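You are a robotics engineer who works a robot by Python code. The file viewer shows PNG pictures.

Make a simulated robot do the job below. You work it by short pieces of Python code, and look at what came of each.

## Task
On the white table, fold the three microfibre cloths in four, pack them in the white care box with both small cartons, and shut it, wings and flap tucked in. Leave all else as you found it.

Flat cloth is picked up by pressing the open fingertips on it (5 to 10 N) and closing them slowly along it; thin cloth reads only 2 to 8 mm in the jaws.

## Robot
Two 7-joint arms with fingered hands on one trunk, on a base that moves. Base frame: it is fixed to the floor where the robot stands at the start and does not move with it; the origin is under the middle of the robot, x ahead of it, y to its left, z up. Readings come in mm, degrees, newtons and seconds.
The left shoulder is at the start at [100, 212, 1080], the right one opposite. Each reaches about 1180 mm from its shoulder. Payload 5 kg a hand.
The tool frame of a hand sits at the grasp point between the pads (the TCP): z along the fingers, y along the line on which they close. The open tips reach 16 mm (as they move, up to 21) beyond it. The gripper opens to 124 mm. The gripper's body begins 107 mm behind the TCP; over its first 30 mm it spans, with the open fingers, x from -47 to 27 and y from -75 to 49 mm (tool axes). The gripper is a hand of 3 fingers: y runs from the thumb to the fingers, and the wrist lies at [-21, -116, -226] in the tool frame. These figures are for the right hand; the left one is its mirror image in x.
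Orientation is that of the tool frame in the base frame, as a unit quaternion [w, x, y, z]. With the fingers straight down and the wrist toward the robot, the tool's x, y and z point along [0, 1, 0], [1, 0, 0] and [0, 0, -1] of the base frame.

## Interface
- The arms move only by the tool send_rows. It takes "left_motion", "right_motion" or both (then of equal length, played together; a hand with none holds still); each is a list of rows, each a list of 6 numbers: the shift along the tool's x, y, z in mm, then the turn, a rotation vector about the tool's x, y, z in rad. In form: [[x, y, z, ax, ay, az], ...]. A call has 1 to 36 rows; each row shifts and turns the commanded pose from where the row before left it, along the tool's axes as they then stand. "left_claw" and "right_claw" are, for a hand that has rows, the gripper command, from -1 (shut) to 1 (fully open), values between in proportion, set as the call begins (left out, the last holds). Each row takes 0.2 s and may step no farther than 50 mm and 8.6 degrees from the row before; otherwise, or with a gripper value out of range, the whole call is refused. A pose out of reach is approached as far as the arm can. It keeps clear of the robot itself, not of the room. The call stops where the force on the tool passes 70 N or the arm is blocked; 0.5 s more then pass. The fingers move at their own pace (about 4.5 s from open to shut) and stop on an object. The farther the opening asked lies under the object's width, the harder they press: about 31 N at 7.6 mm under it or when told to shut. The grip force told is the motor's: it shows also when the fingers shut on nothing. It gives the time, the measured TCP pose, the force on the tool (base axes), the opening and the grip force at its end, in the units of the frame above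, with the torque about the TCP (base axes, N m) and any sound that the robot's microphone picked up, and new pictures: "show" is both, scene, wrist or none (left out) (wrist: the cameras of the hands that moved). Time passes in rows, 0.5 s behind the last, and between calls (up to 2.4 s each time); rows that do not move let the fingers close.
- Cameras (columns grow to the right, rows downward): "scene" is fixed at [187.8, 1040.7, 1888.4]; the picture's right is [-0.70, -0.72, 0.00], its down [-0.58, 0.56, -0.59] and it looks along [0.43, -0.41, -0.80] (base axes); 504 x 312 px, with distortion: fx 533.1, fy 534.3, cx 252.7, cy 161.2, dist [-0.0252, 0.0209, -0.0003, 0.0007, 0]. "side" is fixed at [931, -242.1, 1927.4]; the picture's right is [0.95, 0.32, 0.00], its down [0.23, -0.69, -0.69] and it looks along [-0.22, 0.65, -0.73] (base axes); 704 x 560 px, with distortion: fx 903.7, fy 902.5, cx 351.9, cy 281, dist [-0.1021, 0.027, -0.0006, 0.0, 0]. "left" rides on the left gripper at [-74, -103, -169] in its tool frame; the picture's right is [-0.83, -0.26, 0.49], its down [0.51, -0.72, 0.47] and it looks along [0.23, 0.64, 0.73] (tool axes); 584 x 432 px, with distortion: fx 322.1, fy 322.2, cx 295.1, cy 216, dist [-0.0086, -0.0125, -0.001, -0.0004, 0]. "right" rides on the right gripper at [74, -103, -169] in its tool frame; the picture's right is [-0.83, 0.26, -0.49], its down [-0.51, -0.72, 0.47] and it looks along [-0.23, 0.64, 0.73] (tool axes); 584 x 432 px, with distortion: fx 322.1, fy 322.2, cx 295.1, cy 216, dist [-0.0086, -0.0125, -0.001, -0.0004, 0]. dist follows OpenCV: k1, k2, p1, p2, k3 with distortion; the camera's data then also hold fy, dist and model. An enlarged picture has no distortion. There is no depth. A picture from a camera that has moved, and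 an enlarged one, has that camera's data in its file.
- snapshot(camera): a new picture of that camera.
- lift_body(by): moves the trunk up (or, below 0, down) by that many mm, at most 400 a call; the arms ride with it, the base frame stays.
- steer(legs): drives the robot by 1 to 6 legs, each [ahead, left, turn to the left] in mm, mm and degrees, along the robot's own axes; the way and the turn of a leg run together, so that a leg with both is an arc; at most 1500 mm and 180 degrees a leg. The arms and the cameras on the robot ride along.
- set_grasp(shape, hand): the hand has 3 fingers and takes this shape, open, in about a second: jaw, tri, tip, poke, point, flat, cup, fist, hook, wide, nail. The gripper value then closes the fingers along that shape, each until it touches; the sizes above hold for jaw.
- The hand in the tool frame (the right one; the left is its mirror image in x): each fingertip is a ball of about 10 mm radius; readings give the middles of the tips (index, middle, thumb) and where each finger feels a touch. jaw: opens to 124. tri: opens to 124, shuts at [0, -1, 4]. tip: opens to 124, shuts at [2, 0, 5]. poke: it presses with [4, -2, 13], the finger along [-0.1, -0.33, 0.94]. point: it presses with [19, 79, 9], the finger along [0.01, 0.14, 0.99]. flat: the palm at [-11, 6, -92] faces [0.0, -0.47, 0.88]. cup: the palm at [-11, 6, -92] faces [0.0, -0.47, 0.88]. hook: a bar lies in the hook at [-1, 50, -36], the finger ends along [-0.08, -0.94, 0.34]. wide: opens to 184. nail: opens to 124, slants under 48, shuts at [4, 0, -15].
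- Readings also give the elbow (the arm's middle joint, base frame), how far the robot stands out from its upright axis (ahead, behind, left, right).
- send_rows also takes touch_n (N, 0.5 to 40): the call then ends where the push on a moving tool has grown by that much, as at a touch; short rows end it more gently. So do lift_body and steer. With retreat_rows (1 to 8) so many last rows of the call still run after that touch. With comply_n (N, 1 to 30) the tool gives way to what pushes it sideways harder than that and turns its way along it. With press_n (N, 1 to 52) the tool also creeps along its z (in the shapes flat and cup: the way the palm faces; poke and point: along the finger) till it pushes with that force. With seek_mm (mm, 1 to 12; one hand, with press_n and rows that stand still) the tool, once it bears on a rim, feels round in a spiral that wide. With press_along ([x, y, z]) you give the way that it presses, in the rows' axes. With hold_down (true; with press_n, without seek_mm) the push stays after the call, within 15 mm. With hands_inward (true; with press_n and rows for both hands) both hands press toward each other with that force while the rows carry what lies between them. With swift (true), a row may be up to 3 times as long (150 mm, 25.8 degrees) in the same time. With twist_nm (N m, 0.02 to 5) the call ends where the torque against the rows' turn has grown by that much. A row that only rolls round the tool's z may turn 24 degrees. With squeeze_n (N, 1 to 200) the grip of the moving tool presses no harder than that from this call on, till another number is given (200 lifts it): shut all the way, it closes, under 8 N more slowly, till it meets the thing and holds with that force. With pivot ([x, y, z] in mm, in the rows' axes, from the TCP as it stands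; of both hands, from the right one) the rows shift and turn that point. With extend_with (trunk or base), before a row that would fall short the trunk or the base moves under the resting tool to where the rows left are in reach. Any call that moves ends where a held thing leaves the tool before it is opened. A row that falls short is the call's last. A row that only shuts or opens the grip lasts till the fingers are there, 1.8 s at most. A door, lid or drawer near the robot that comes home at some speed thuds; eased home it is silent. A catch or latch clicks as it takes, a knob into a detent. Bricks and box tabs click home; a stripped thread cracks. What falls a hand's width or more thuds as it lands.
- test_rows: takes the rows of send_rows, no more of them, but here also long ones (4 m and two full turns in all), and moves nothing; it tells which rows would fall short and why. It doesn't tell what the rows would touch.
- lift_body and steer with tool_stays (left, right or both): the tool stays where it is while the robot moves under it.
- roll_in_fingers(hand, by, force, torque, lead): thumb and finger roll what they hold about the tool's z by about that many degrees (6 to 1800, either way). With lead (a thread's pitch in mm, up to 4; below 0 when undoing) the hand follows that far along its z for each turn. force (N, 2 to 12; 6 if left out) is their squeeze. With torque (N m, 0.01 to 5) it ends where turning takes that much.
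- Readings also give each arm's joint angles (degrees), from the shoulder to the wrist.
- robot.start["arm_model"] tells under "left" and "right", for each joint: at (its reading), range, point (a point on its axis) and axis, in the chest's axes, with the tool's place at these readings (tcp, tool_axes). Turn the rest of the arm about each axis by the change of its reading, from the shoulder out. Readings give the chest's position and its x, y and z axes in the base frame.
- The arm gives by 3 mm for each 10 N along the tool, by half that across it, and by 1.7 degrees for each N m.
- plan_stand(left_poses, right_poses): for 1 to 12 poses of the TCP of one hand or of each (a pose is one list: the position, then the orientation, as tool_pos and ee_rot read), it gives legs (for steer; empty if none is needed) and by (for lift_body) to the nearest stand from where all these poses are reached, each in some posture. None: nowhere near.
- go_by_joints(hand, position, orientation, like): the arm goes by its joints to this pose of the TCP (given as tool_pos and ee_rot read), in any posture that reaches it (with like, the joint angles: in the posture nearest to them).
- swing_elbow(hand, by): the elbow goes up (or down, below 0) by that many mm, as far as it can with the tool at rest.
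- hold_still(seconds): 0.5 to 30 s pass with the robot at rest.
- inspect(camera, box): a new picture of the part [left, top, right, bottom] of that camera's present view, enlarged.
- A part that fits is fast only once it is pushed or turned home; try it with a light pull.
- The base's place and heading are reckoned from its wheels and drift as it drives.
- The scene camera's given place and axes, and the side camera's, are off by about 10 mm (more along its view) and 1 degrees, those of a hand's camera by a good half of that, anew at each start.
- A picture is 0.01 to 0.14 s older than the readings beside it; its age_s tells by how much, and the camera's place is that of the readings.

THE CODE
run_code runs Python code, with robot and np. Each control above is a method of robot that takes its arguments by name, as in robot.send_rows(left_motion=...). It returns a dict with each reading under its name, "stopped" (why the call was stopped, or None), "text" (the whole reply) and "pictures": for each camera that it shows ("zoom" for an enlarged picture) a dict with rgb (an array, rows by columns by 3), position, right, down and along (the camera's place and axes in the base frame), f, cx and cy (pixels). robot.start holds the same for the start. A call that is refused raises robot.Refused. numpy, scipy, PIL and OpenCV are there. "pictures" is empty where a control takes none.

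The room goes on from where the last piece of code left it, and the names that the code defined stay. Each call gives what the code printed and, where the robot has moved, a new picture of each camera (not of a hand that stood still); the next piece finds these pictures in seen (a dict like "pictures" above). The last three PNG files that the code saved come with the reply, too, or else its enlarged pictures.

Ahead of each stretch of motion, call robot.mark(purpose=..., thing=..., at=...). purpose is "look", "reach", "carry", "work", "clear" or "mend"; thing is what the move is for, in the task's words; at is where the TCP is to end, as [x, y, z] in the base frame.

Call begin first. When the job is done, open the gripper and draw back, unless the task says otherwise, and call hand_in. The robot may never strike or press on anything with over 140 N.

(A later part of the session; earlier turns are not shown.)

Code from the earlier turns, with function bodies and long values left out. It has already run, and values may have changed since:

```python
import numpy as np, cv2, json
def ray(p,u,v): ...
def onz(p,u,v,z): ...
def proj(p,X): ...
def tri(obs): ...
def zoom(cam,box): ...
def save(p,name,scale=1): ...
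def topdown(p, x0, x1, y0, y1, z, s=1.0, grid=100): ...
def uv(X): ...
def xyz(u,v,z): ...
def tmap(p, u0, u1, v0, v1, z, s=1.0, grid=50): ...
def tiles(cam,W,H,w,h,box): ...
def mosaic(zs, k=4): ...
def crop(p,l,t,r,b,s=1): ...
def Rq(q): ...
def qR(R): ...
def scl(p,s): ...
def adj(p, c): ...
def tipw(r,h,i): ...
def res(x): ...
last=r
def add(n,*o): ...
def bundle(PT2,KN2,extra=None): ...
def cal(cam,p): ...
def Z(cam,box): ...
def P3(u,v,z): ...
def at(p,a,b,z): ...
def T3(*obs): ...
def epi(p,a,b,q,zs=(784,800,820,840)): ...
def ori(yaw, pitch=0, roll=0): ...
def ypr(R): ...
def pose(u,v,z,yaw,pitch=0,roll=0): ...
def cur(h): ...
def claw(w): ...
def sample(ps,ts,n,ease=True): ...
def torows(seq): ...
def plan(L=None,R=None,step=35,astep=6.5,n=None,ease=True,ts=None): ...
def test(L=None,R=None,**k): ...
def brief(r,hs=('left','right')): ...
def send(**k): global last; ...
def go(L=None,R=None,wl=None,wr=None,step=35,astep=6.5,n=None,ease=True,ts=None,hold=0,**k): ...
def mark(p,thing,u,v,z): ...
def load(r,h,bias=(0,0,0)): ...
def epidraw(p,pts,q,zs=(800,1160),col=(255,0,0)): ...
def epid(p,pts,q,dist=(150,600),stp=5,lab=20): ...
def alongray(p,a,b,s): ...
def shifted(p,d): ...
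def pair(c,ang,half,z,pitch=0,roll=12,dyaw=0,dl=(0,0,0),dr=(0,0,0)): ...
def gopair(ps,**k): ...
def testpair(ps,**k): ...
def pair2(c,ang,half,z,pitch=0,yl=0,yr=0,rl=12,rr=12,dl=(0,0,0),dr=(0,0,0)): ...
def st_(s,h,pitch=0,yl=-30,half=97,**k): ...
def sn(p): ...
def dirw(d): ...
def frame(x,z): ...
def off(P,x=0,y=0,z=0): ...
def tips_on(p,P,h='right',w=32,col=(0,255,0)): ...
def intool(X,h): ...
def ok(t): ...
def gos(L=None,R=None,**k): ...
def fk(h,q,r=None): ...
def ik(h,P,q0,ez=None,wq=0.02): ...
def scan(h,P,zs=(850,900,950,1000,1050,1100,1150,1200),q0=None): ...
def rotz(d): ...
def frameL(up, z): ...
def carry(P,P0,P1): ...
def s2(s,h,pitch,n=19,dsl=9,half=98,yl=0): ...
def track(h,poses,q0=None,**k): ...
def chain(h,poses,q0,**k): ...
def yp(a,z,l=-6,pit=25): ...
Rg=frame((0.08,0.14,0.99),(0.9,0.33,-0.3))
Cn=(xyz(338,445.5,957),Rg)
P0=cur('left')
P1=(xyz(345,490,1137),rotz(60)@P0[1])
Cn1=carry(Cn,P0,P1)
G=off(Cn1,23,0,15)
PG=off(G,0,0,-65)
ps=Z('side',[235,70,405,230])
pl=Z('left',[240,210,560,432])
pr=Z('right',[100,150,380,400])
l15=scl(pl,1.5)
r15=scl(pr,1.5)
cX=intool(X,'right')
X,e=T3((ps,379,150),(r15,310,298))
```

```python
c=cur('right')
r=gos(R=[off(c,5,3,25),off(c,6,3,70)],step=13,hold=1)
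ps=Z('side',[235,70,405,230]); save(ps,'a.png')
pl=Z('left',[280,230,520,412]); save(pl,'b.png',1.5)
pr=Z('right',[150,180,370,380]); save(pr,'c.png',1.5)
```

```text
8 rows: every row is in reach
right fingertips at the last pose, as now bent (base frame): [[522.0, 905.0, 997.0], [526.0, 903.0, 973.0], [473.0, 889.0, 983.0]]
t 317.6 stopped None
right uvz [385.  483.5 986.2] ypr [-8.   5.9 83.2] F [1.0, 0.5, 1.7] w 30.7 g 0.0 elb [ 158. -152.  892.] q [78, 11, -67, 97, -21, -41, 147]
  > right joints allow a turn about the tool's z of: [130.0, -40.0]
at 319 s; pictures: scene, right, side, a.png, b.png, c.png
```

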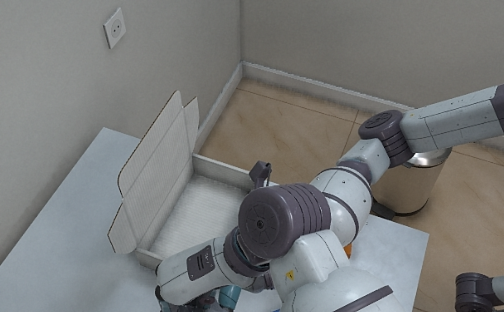

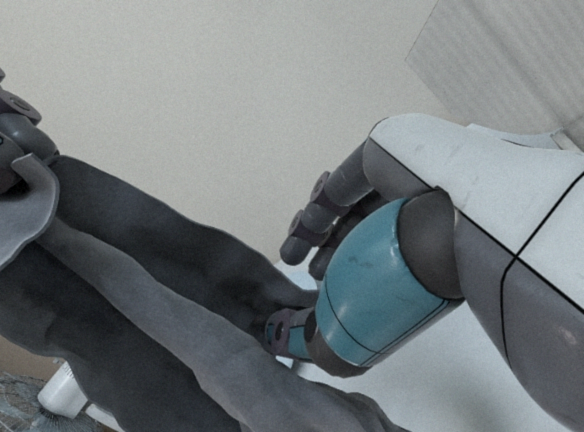

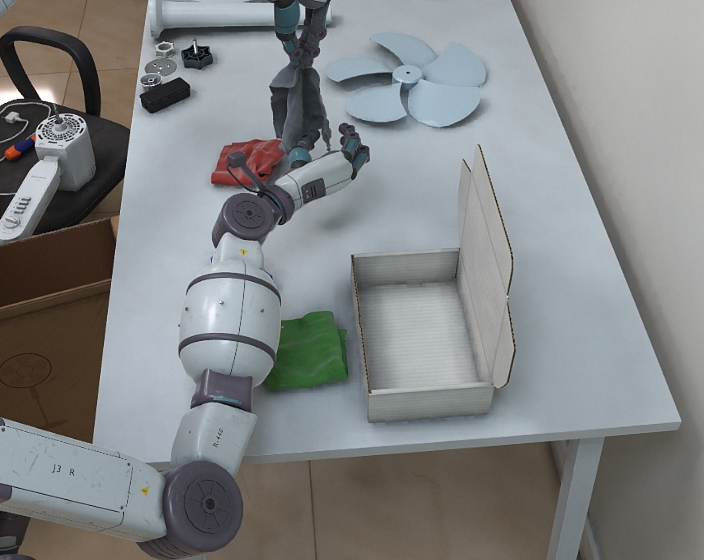

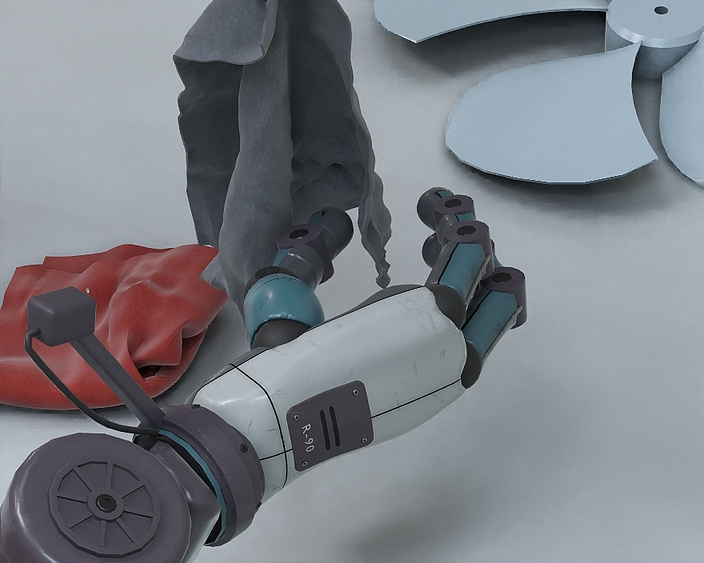

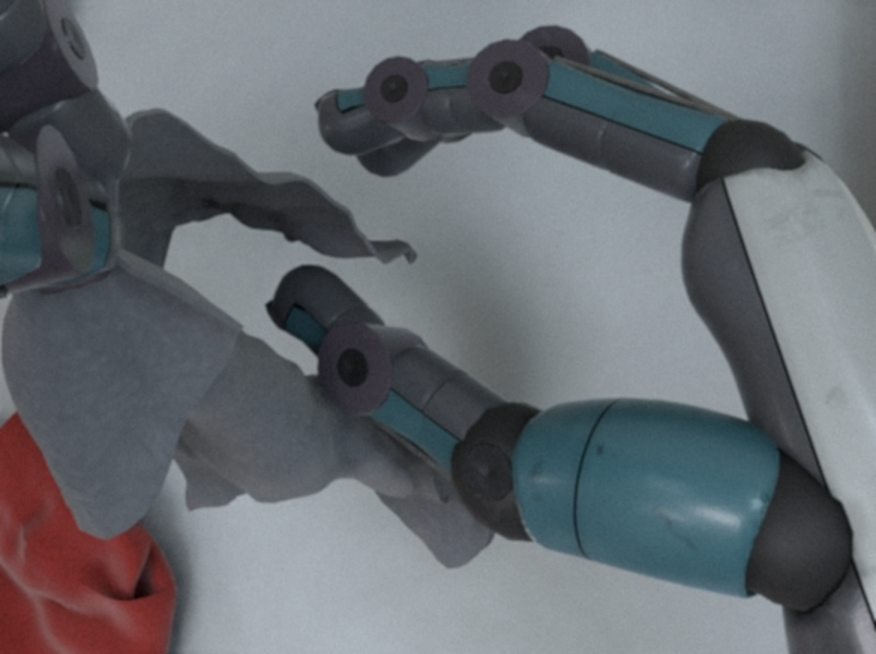

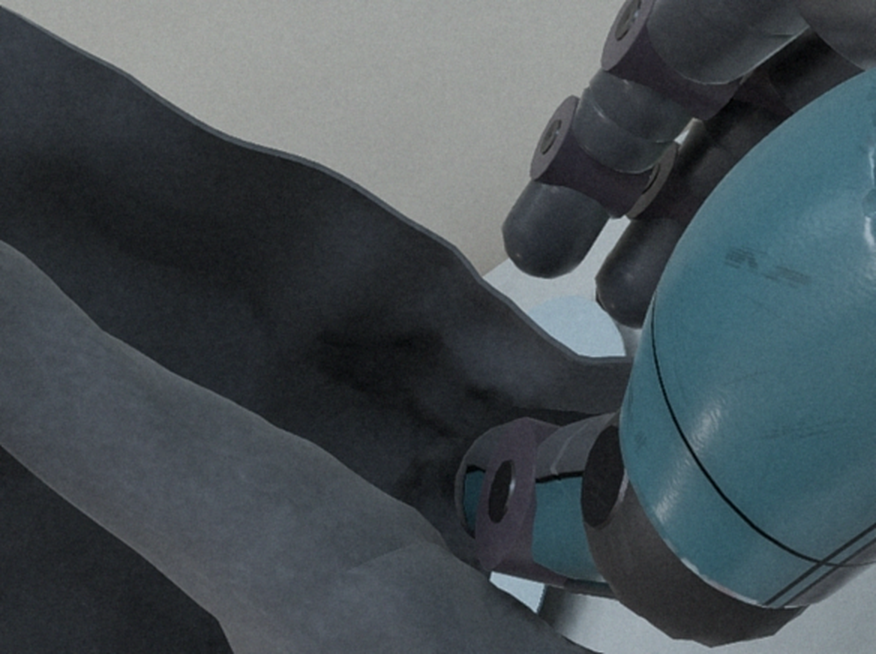

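```python
l15=scl(pl,1.5);r15=scl(pr,1.5)
for nm,o in {'corner':((ps,384,286),(l15,413,261)),'thumb':((ps,329,228),(l15,308,297)),'index':((ps,436,206),(l15,350,122)),'edge':((ps,378,232),(l15,372,243)),'edge r':((ps,378,232),(r15,580,358))}.items():
    X,e=T3(*o);print(nm,X,e,intool(X,'right'))
```

```text
corner [386.6 477.1 956.9] [0.5, 0.5] [-29.9  -0.5  -2.6]
thumb [363.6 497.8 978.2] [2.4, 2.4] [ -4.2 -23.9  11.8]
index [414.  491.3 993.1] [1.6, 1.6] [ 5.4 28.2 11.2]
edge [383.6 480.4 986.8] [0.4, 0.4] [ 0.3 -0.9 -3.3]
edge r [384.4 486.2 982.1] [0.3, 0.3] [-3.7 -1.4  3. ]
at 319 s; pictures: none, as the robot has not moved
```

```python
r=send(right_motion=[[-1,0,2,0,0,0],[-1,0,1.5,0,0,0]]+[[0]*6]*6,right_claw=-1)
print(r['right_fingertips'])
ps=Z('side',[235,70,405,230]); save(ps,'a.png')
pl=Z('left',[280,230,520,412]); save(pl,'b.png',1.5)
```

```text
t 320.7 stopped None
right uvz [386.2 486.8 983.7] ypr [-8.   5.9 83.2] F [0.8, 0.2, 1.7] w 0.0 g 31.0 elb [ 156. -148.  890.] q [77, 10, -67, 96, -22, -41, 147]
  > left_mean force: [-0.14, -0.3, -0.19]
  > right_mean force: [0.72, 0.2, 1.84]
  > right joints allow a turn about the tool's z of: [130.0, -40.0]
[[8.8, 6.4, 5.5], [-15.5, 1.6, 4.0], [-1.6, -8.3, 4.6]]
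at 321 s; pictures: scene, right, side, a.png, b.png
```

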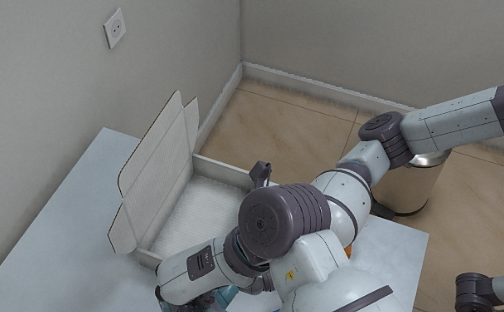

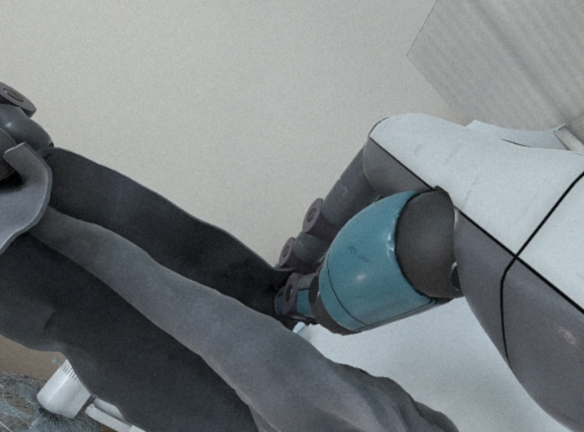

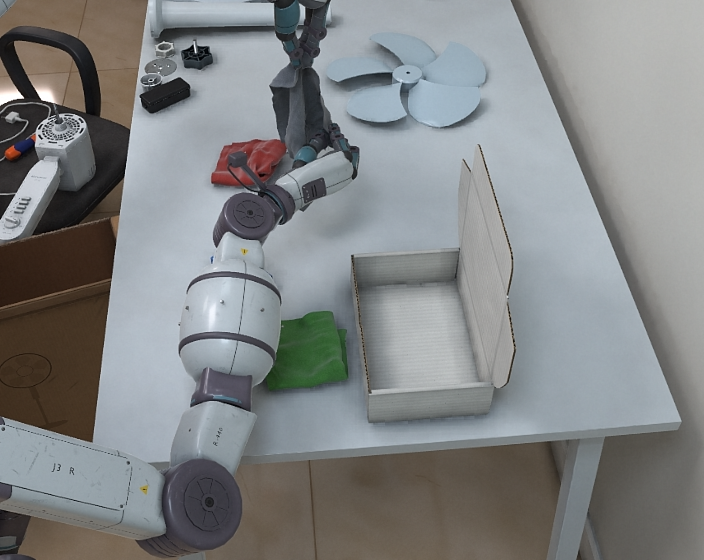

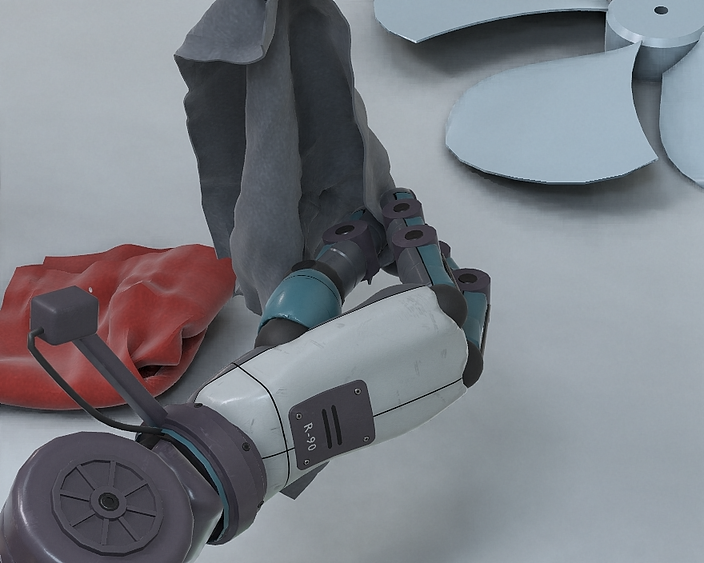

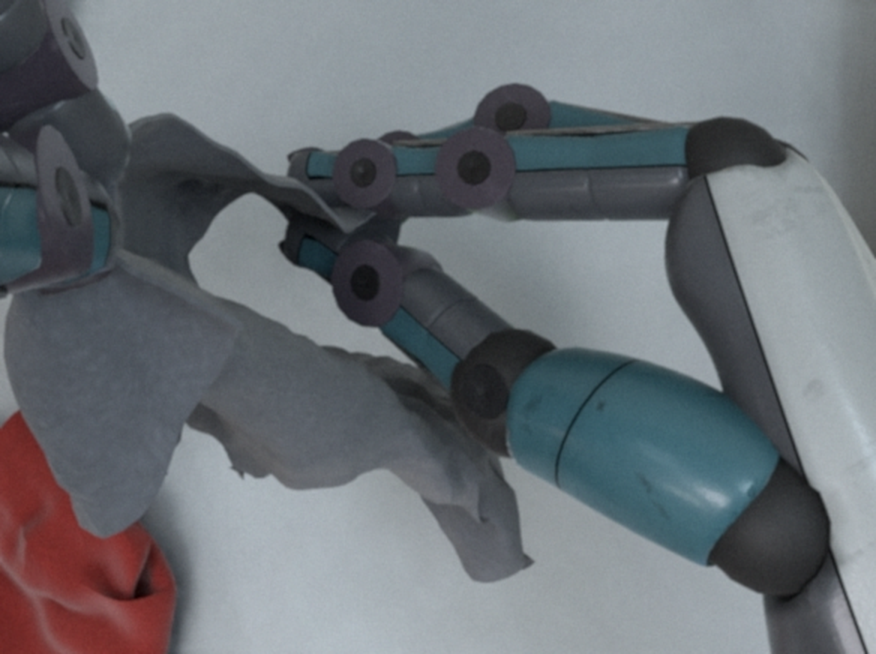

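```python
Rp=[pose(385,455,1020,-12,4,68),pose(378,430,1085,-20,2,45),pose(372,420,1135,-28,0,25)]
Lp=[pose(365,550,1125,30,0,-10),pose(395,570,1095,28,0,-22),pose(405,520,1035,35,0,-40)]
def spheres(h,P):
    s=1 if h=='right' else -1
    pts=[((0,0,-5),22),((0,5,-45),45),((-5*s,-10,-100),50),((-10*s,-40,-160),55),((-21*s,-116,-226),75),((74*s,-103,-169),28)]
    return [(P[0]+P[1]@np.array(p,float),r) for p,r in pts]
def gap(PL,PR): return min(np.linalg.norm(a-b)-ra-rb for a,ra in spheres('left',PL) for b,rb in spheres('right',PR))
rows,seqs=plan(Lp,Rp,step=25,astep=6)
print([(round(np.linalg.norm(a[0]-b[0])),round(gap(a,b))) for a,b in zip(seqs['left'],seqs['right'])])
mark('work','grey cloth',372,420,1135)
r=gos(Lp,Rp,step=25,astep=6)
```

```text
[(159, 98), (156, 97), (151, 95), (146, 96), (144, 99), (141, 100), (140, 101), (140, 98), (141, 82), (141, 67), (140, 52), (139, 44), (141, 48), (144, 55), (145, 53)]
14 rows: every row is in reach
left fingertips at the last pose, as now bent (base frame): [[514.0, 933.0, 1037.0], [498.0, 940.0, 1021.0], [501.0, 927.0, 1032.0]]
right fingertips at the last pose, as now bent (base frame): [[520.0, 839.0, 1133.0], [515.0, 816.0, 1125.0], [506.0, 831.0, 1130.0]]
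t 324.3 stopped None
left uvz [ 404.9  520.  1035.6] ypr [ 35.3   0.1 -40. ] F [-0.1, -1.4, 0.2] w 0.0 g 31.2 elb [-204.  721. 1174.] q [108, 73, -77, 107, 67, -44, 80]
right uvz [ 371.7  419.8 1134.7] ypr [-28.1  -0.1  24.8] F [0.6, -0.2, 0.1] w 0.0 g 31.0 elb [ 258.  -49. 1204.] q [119, 1, -73, 91, 44, -108, 123]
  > left joints allow a turn about the tool's z of: [30.0, -130.0]
  > right joints allow a turn about the tool's z of: [50.0, -280.0]
at 325 s; pictures: scene, right, left, side
```

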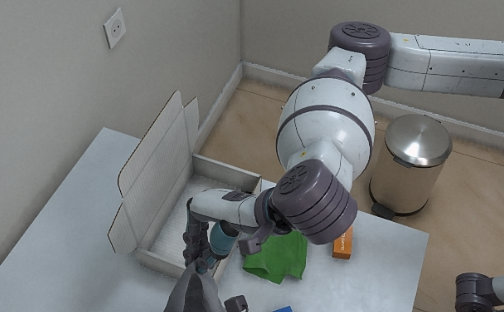

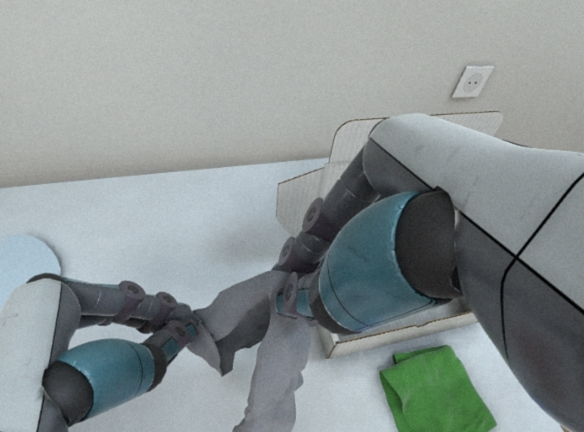

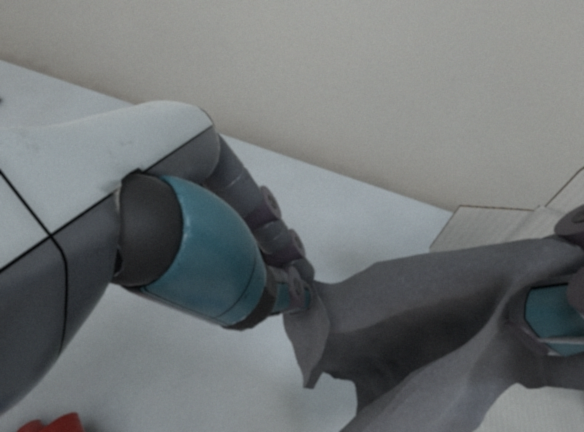

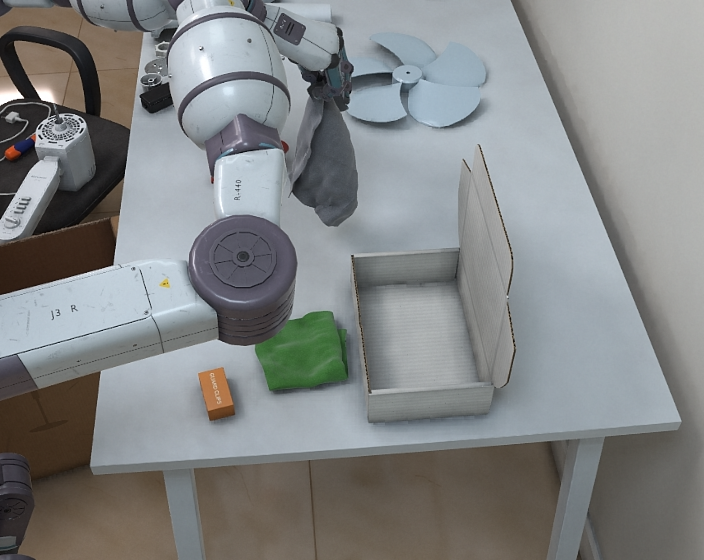

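```python
mark('reach','grey cloth',400,485,957)
Lp=[pose(403,514,1028,36,0,-42)]
Lq=[pose(382,552,1025,38,0,-52),pose(350,565,990,42,2,-68)]
t=test(L=Lp+Lq)
if ok(t):
    r=go(L=Lp,wl=32,n=5,hold=2)
    r=go(L=Lq,step=20,astep=5,hold=7)
pl=Z('left',[300,170,584,420]); save(pl,'a.png',1.5)
pr=Z('right',[130,240,370,432]); save(pr,'b.png',1.5)
ps=Z('side',[270,80,400,240]); save(ps,'c.png')
```

```text
6 rows: every row is in reach
left fingertips at the last pose, as now bent (base frame): [[443.0, 954.0, 996.0], [438.0, 956.0, 977.0], [435.0, 944.0, 988.0]]
t 327.3 stopped None
left uvz [ 402.3  513.9 1028. ] ypr [ 35.8  -0.3 -42. ] F [0.2, -1.5, 0.1] w 30.2 g 0.2 elb [-208.  722. 1171.] q [106, 73, -76, 108, 66, -42, 83]
  > left_mean force: [0.02, -1.29, -0.14]
  > right_mean force: [0.42, -0.41, 0.53]
  > left joints allow a turn about the tool's z of: [20.0, -130.0]
t 330.8 stopped None
left uvz [350.4 565.1 989.7] ypr [ 42.    2.4 -68.2] F [-0.3, -1.3, -0.2] w 30.2 g 0.0 elb [-306.  726. 1153.] q [74, 83, -60, 110, 15, -7, 141]
  > left_mean force: [-0.15, -1.34, -0.17]
  > right_mean force: [0.51, -0.06, 0.5]
  > left joints allow a turn about the tool's z of: [0.0, -170.0]
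at 331 s; pictures: scene, left, side, a.png, b.png, c.png
```

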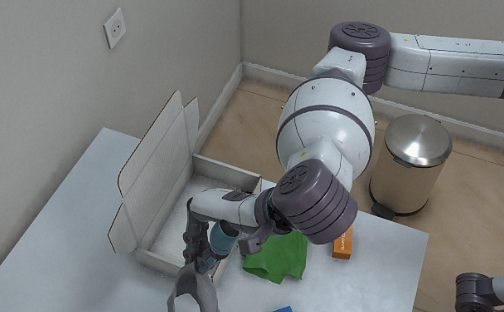

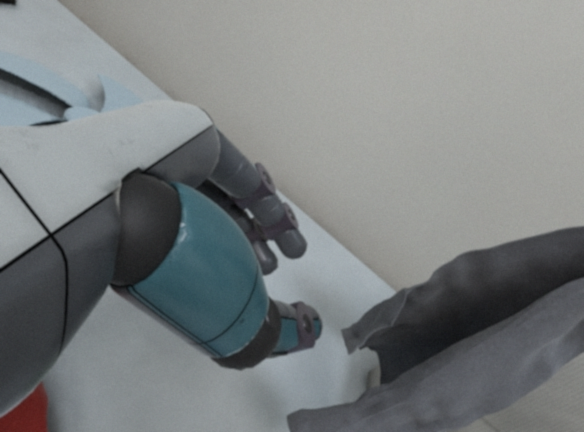

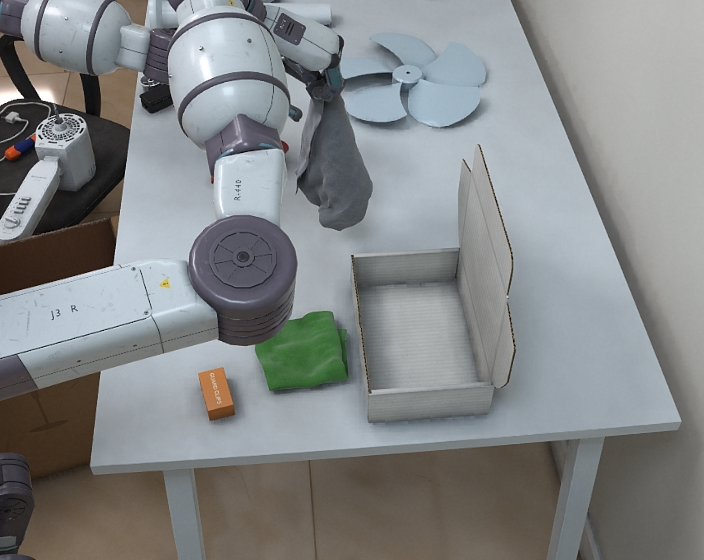

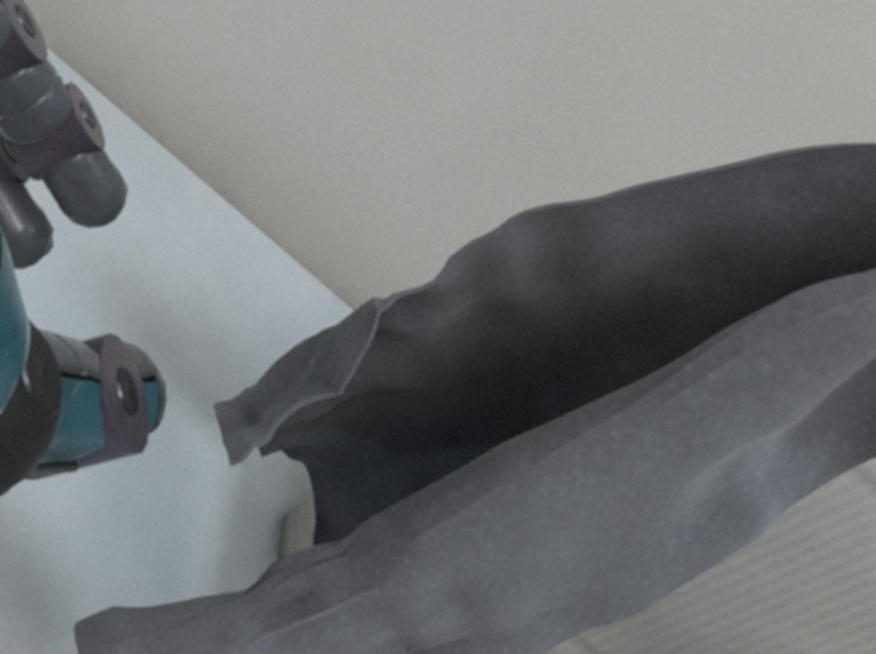

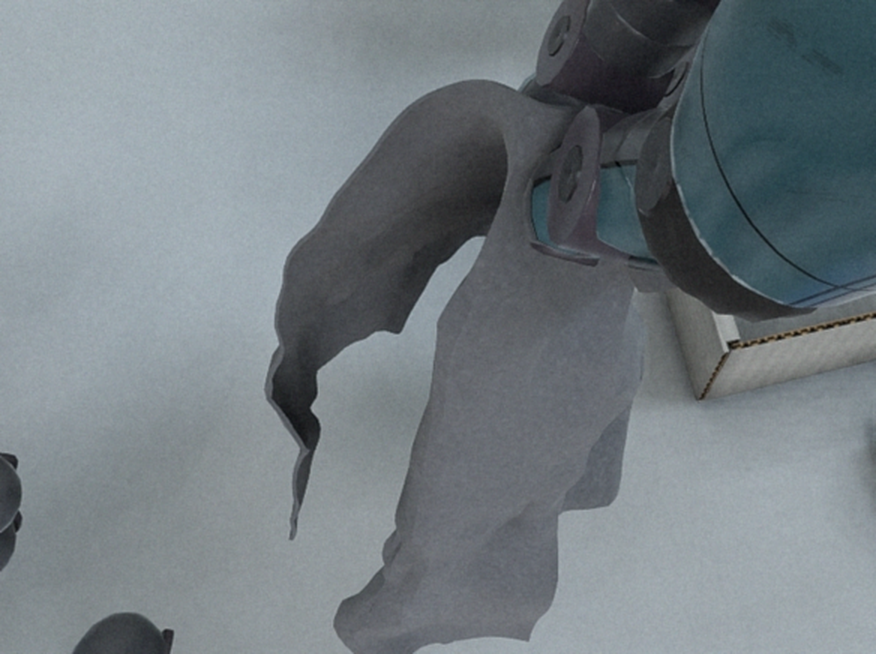

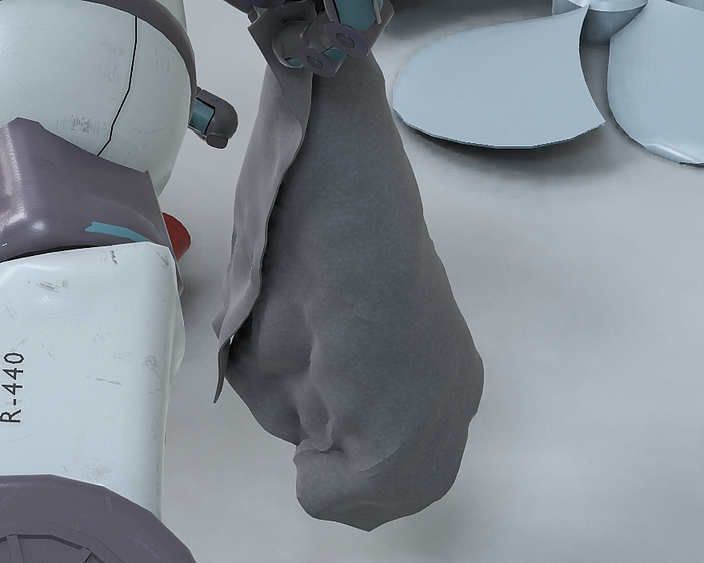

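```python
l15=scl(pl,1.5);r15=scl(pr,1.5)
print('corner',T3((l15,232,464),(r15,292,540)))
pts=[(232,464),(280,418),(341,391),(377,300),(440,275),(520,212),(216,404),(262,452)]
save(epid(l15,pts,r15,(230,380),5,20),'a.png')
pz=Z('left',[330,270,450,370]);save(pz,'b.png',1.5)
```

```text
corner (array([354.9, 501.2, 975.7]), [3.0, 3.0])
at 331 s; pictures: a.png, b.png
```

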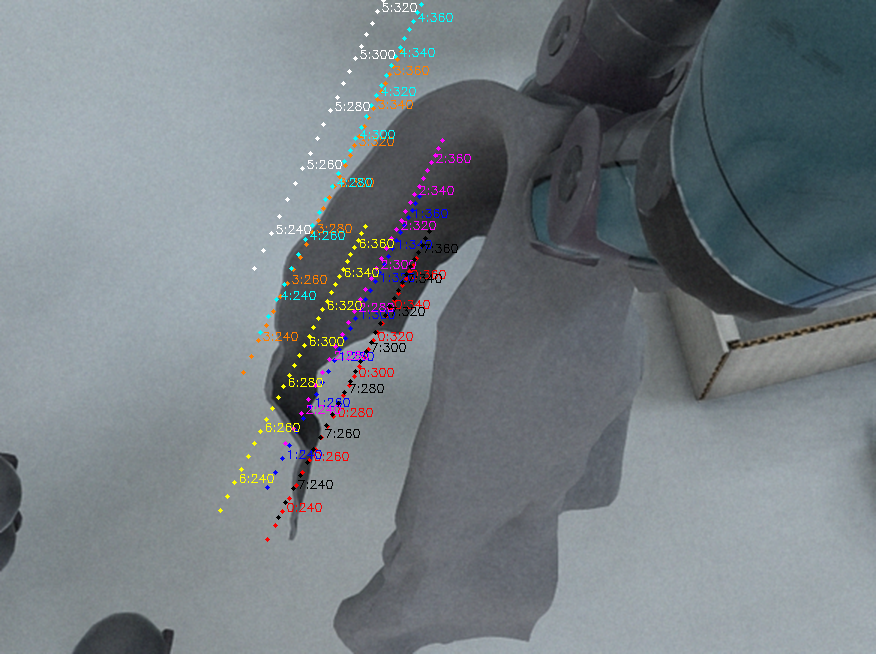

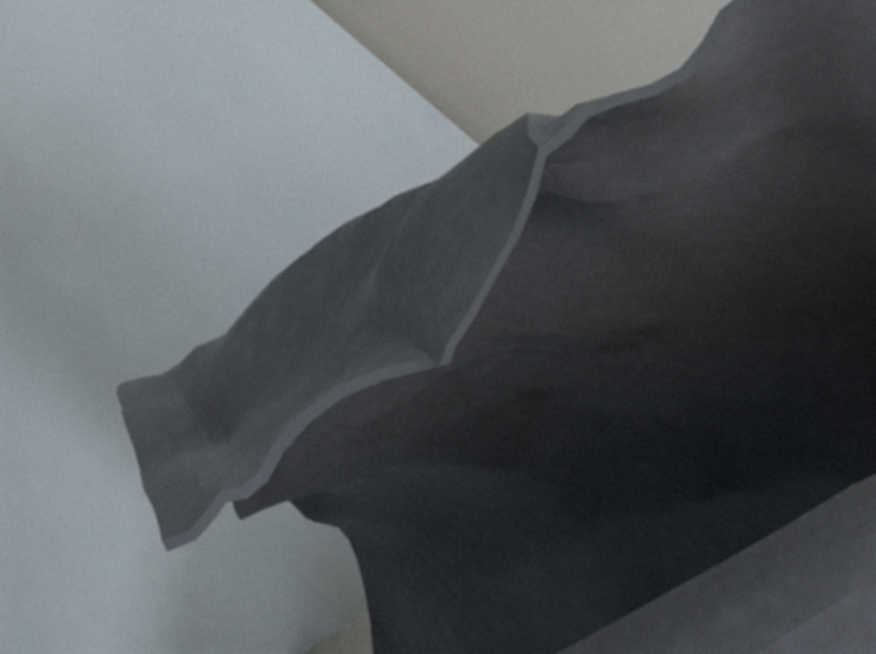

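```python
for nm,o in {'corner':((l15,232,464),(r15,292,540)),'kink1':((l15,341,391),(r15,302,447)),'kink2':((l15,377,302),(r15,267,392)),'kink3':((l15,440,275),(r15,280,345)),'k4':((l15,520,212),(r15,288,262)),'low1':((l15,216,404),(r15,320,435)),'low1b':((l15,216,404),(r15,312,405)),'low2':((l15,262,452),(r15,399,332)),'other flap':((l15,78,625),(r15,340,610))}.items():
    X,e=T3(*o);print(nm,X,e,intool(X,'left'))
pz=Z('right',[170,320,250,420]);save(pz,'b.png',1.5)
```

```text
corner [354.9 501.2 975.7] [3.0, 3.0] [ -7.3 -40.   51.5]
kink1 [ 369.2  493.2 1005.8] [2.1, 2.1] [-40.7 -33.5  54.8]
kink2 [ 379.   500.  1026.4] [3.5, 3.5] [-60.  -20.9  48.7]
kink3 [ 384.   493.9 1041.6] [2.8, 2.8] [-77.  -20.6  50.5]
k4 [ 394.9  488.7 1064.2] [3.2, 3.2] [-101.9  -15.    52.5]
low1 [387.3 497.2 959.9] [8.2, 8.2] [ -0.9 -19.3  80.5]
low1b [396.5 496.6 954.6] [5.2, 5.2] [  1.8 -13.1  88.7]
low2 [418.6 465.7 936.2] [3.4, 3.4] [  4.7 -18.1 130.5]
other flap [346.5 495.  901.1] [2.3, 2.3] [ 62.  -53.5  78. ]
at 331 s; pictures: b.png
```

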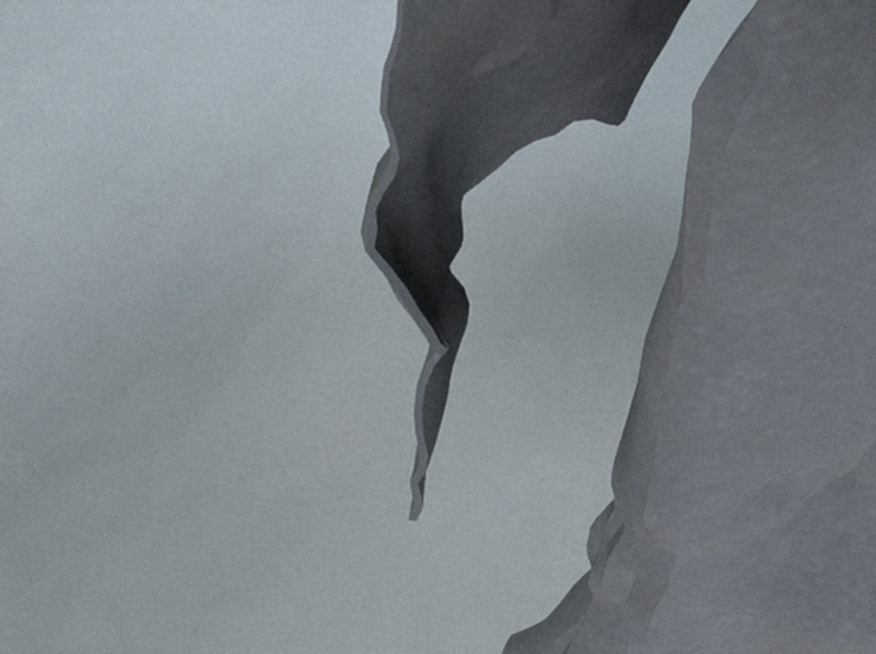

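```python
Rg=frameL((0.41,-0.17,0.9),(0.86,-0.22,-0.46));Cn=(xyz(355,501,975),Rg)
G=off(Cn,-23,1,15);PG=off(G,0,0,-55)
print(uv(G[0]),ypr(G[1]),uv(PG[0]),gap(G,cur('right')),gap(PG,cur('right')))
track('left',[PG,G],step=30,astep=6)
t=test(L=[PG,G],step=20,astep=5)
```

```text
[377.7 494.7 989.1] [ 74.    3.2 -63.9] [ 329.9  507.  1013.2] 72.71678240798877 92.35585599927012
[349. 561. 992.] [72, 83, -58, 111, 12, -10, 144] 0.0 [-309.  726. 1152.]
[343. 549. 999.] [71, 84, -56, 116, 8, -17, 150] 0.0 [-313.  726. 1154.]
[ 337.  534. 1006.] [70, 84, -55, 121, 5, -28, 153] 0.0 [-313.  726. 1154.]
[ 333.  522. 1010.] [70, 83, -55, 125, 5, -39, 154] 0.0 [-306.  726. 1147.]
[ 330.  514. 1012.] [71, 81, -55, 128, 5, -49, 154] 0.0 [-295.  725. 1136.]
[ 329.  509. 1013.] [72, 78, -55, 130, 4, -59, 154] 0.0 [-278.  722. 1120.]
[ 330.  507. 1013.] [72, 75, -55, 131, 4, -68, 154] 0.0 [-259.  718. 1103.]
[ 349.  501. 1004.] [73, 72, -55, 129, 3, -68, 153] 0.0 [-241.  713. 1087.]
[370. 496. 993.] [73, 68, -56, 126, 2, -68, 152] 0.0 [-221.  706. 1069.]
[378. 495. 989.] [74, 67, -56, 125, 2, -68, 152] 0.0 [-214.  703. 1064.]
13 rows: every row is in reach
left fingertips at the last pose, as now bent (base frame): [[494.0, 926.0, 996.0], [483.0, 926.0, 974.0], [497.0, 874.0, 986.0]]
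at 331 s; pictures: scene, side
```

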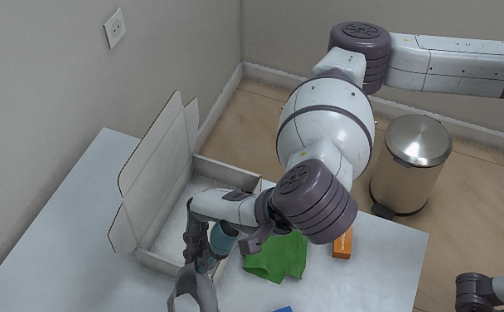

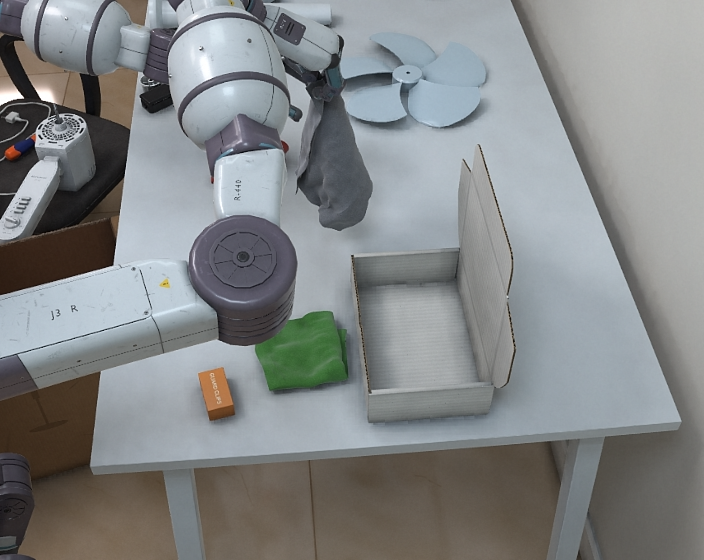

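```python
mark('reach','grey cloth',*uv(G[0]))
r=gos(L=[PG],step=20,astep=5,wl=30,hold=2)
pl=Z('left',[230,180,470,400]); save(pl,'a.png',1.5)
pr=Z('right',[130,270,330,432]); save(pr,'b.png',1.5)
```

```text
9 rows: every row is in reach
left fingertips at the last pose, as now bent (base frame): [[446.0, 917.0, 1020.0], [434.0, 918.0, 998.0], [448.0, 865.0, 1010.0]]
t 333.5 stopped None
left uvz [ 330.1  506.4 1013.9] ypr [ 74.4   3.2 -63.9] F [-0.5, -0.5, 0.1] w 29.6 g 0.1 elb [-259.  715. 1092.] q [69, 74, -51, 131, 4, -68, 153]
  > left_mean force: [-0.8, -0.53, 0.04]
  > right_mean force: [0.51, -0.05, 0.41]
  > left joints allow a turn about the tool's z of: [100.0, -80.0]
at 334 s; pictures: scene, left, side, a.png, b.png
```

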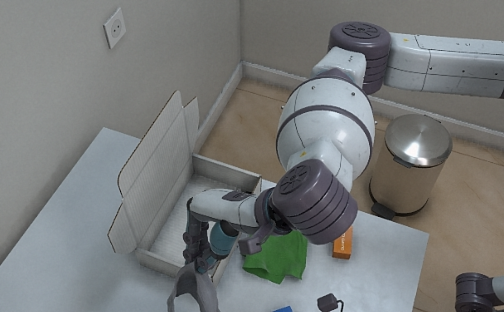

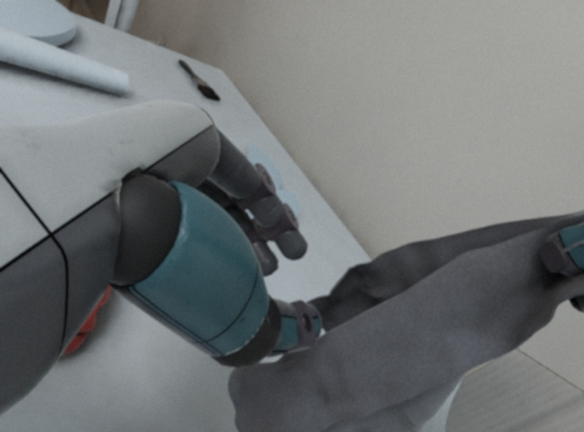

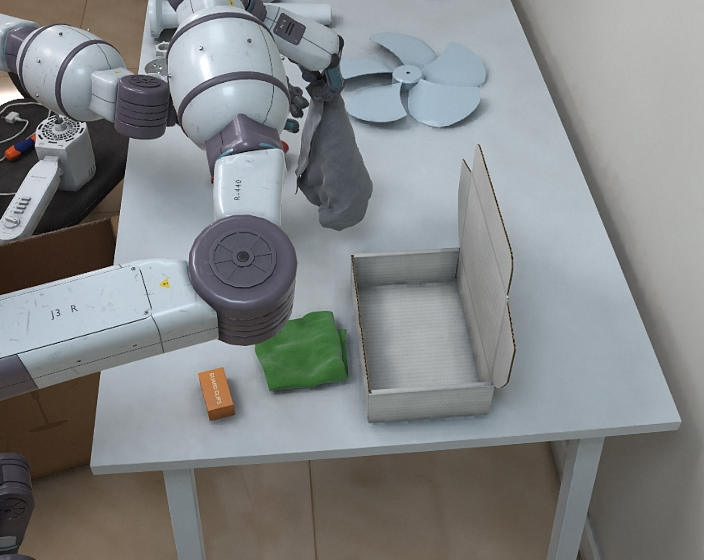

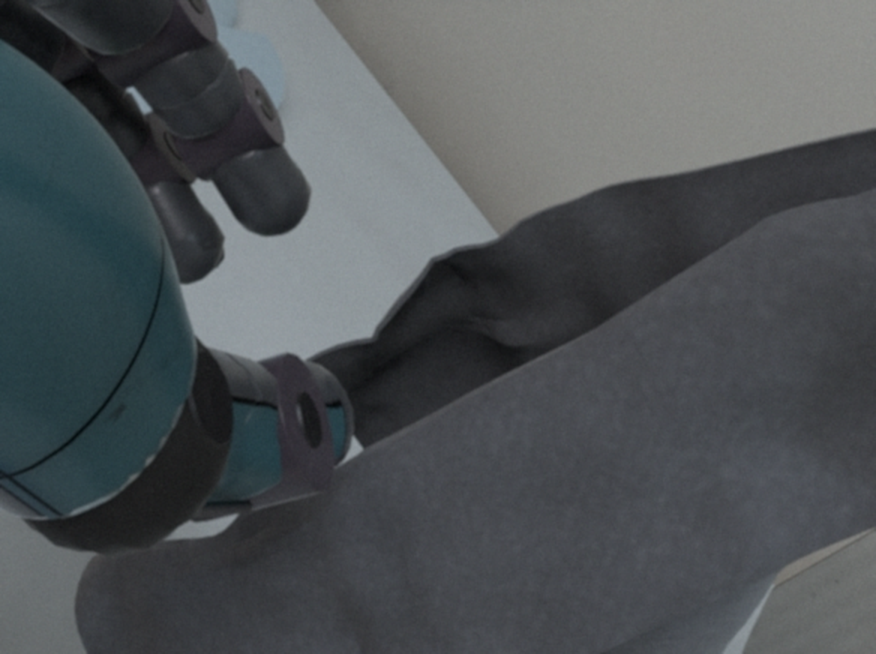

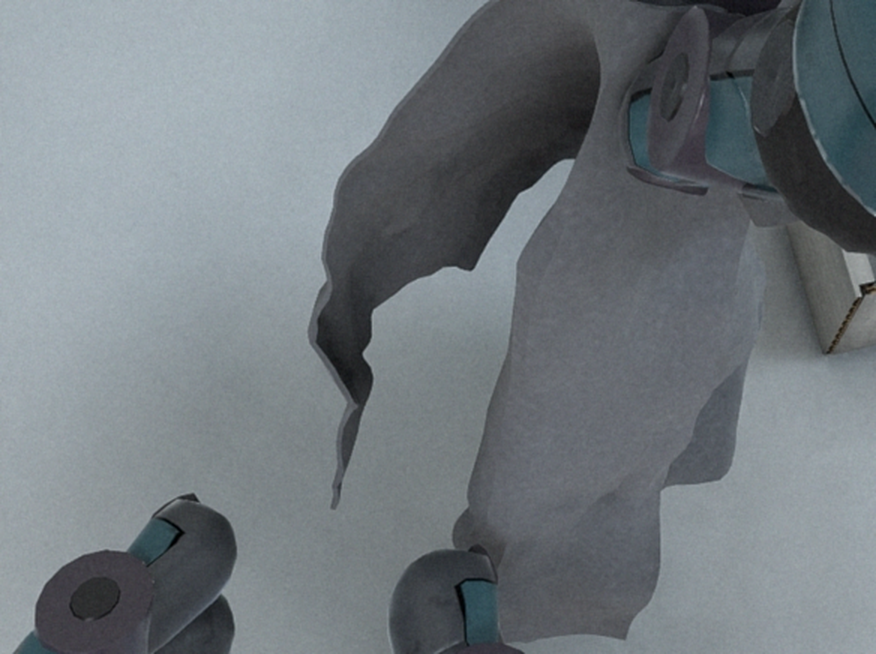

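```python
l15=scl(pl,1.5);r15=scl(pr,1.5)
for nm,o in {'kink1':((l15,375,338),(r15,353,404)),'kink2':((l15,433,261),(r15,312,335)),'thumb':((l15,305,410),(r15,442,597)),'index':((l15,268,192),(r15,188,545))}.items():
    X,e=T3(*o);print(nm,X,e,intool(X,'left'))
print(intool(at(r15,334,508,975),'left'))
c=cur('left')
r=gos(L=[off(c,0,2,20),off(c,0,2,58)],wl=27,step=12,hold=1)
pl=Z('left',[230,180,470,400]); save(pl,'a.png',1.5)
pr=Z('right',[130,270,330,432]); save(pr,'b.png',1.5)
```

```text
kink1 [ 367.6  492.9 1010. ] [1.1, 1.1] [-14.2  -3.   37.4]
kink2 [ 377.5  498.7 1029.6] [1.5, 1.5] [-34.8   6.2  36.1]
thumb [ 326.   478.5 1017.9] [1.4, 1.4] [ -6.6 -27.6   0.8]
index [ 344.  525. 1026.] [2.4, 2.4] [-13.5  22.3   2.8]
[23.3 -0.1 41. ]
7 rows: every row is in reach
left fingertips at the last pose, as now bent (base frame): [[497.0, 927.0, 995.0], [486.0, 928.0, 973.0], [499.0, 877.0, 985.0]]
t 335.2 stopped None
left uvz [381.6 495.7 987.2] ypr [ 74.3   3.2 -64. ] F [-0.8, -0.7, 0.2] w 27.3 g 0.0 elb [-213.  699. 1051.] q [71, 66, -53, 124, 1, -68, 150]
  > left joints allow a turn about the tool's z of: [100.0, -90.0]
at 337 s; pictures: scene, left, side, a.png, b.png
```

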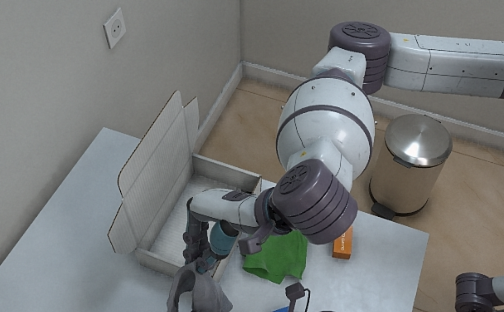

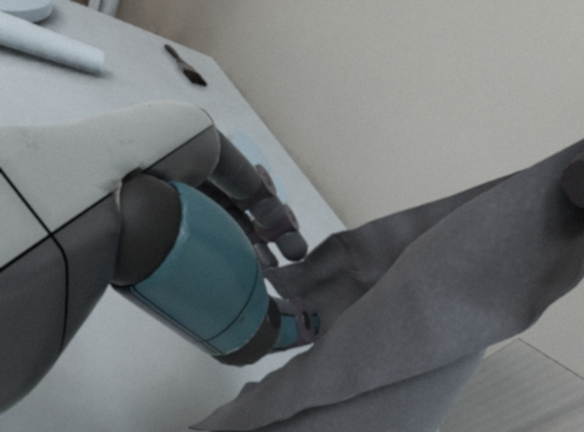

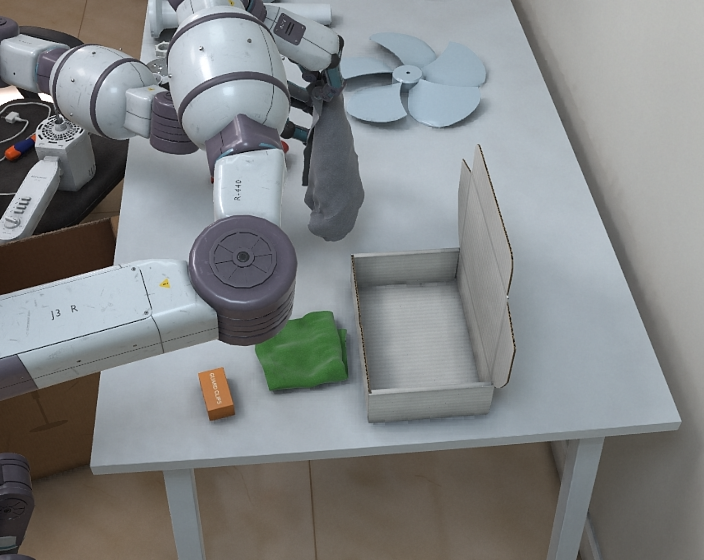

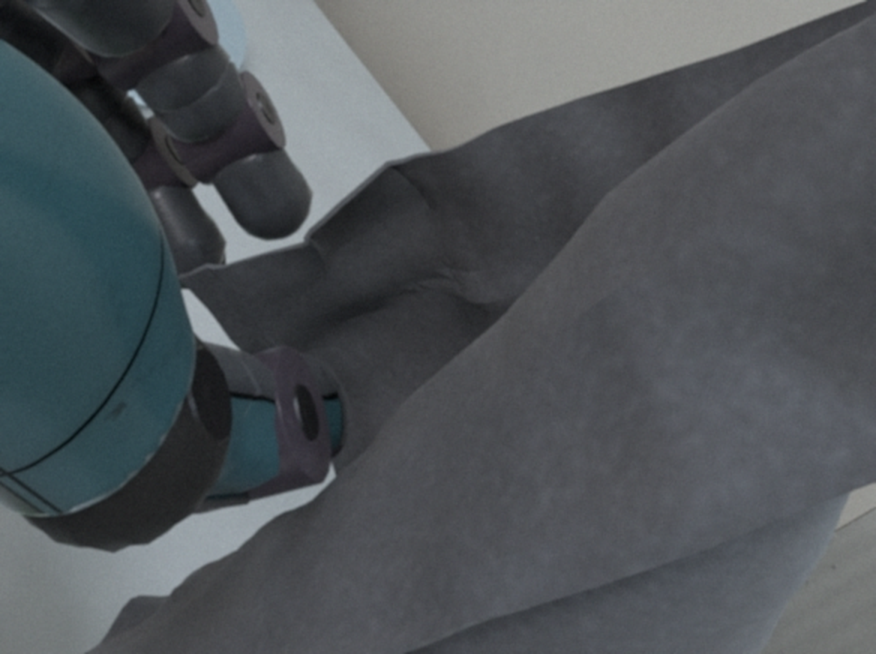

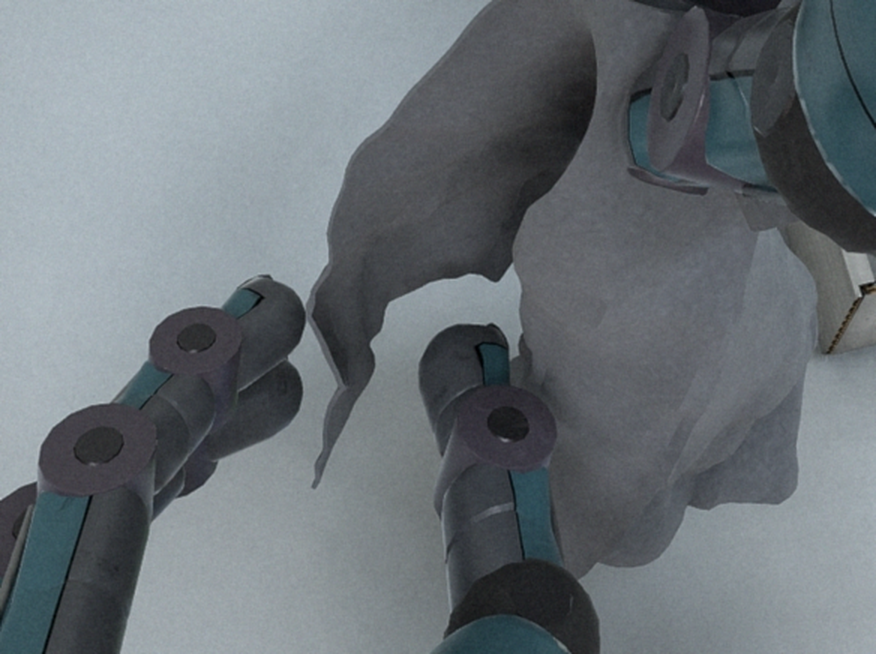

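```python
l15=scl(pl,1.5);r15=scl(pr,1.5)
for nm,o in {'corner':((l15,178,278),(r15,315,488)),'kink1':((l15,310,240),(r15,340,387)),'thumb':((l15,298,410),(r15,466,368)),'index':((l15,268,195),(r15,262,320))}.items():
    X,e=T3(*o);print(nm,X,e,intool(X,'left'))
r=send(left_motion=[[0]*6]*7,left_claw=-1)
print(r['left_fingertips'],r['right_fingertips'])
pr=Z('right',[130,270,330,432]); save(pr,'b.png',1.5)
```

```text
corner [357.4 500.4 997.9] [2.3, 2.3] [  1.1  -1.4 -26.7]
kink1 [ 370.8  491.2 1019. ] [2.5, 2.5] [-24.9  -5.5 -22.3]
thumb [374.5 468.1 992.8] [0.9, 0.9] [ -6.8 -28.2  -2.6]
index [ 392.3  512.6 1001.8] [1.5, 1.5] [-14.7  19.9  -0.7]
t 339.2 stopped None
left uvz [381.1 495.7 987.4] ypr [ 74.2   3.3 -63.9] F [-0.4, -0.6, 0.1] w 0.0 g 30.7 elb [-213.  699. 1051.] q [71, 66, -53, 124, 1, -68, 150]
  > left_mean force: [-0.74, -0.74, 0.05]
  > right_mean force: [0.51, -0.02, 0.38]
  > left joints allow a turn about the tool's z of: [100.0, -90.0]
[[-9.3, 6.2, 5.2], [18.1, 3.3, 5.1], [2.7, -6.7, 3.8]] [[8.8, 6.4, 5.5], [-15.5, 1.1, 3.3], [0.1, -7.2, 3.9]]
at 340 s; pictures: scene, left, side, b.png
```

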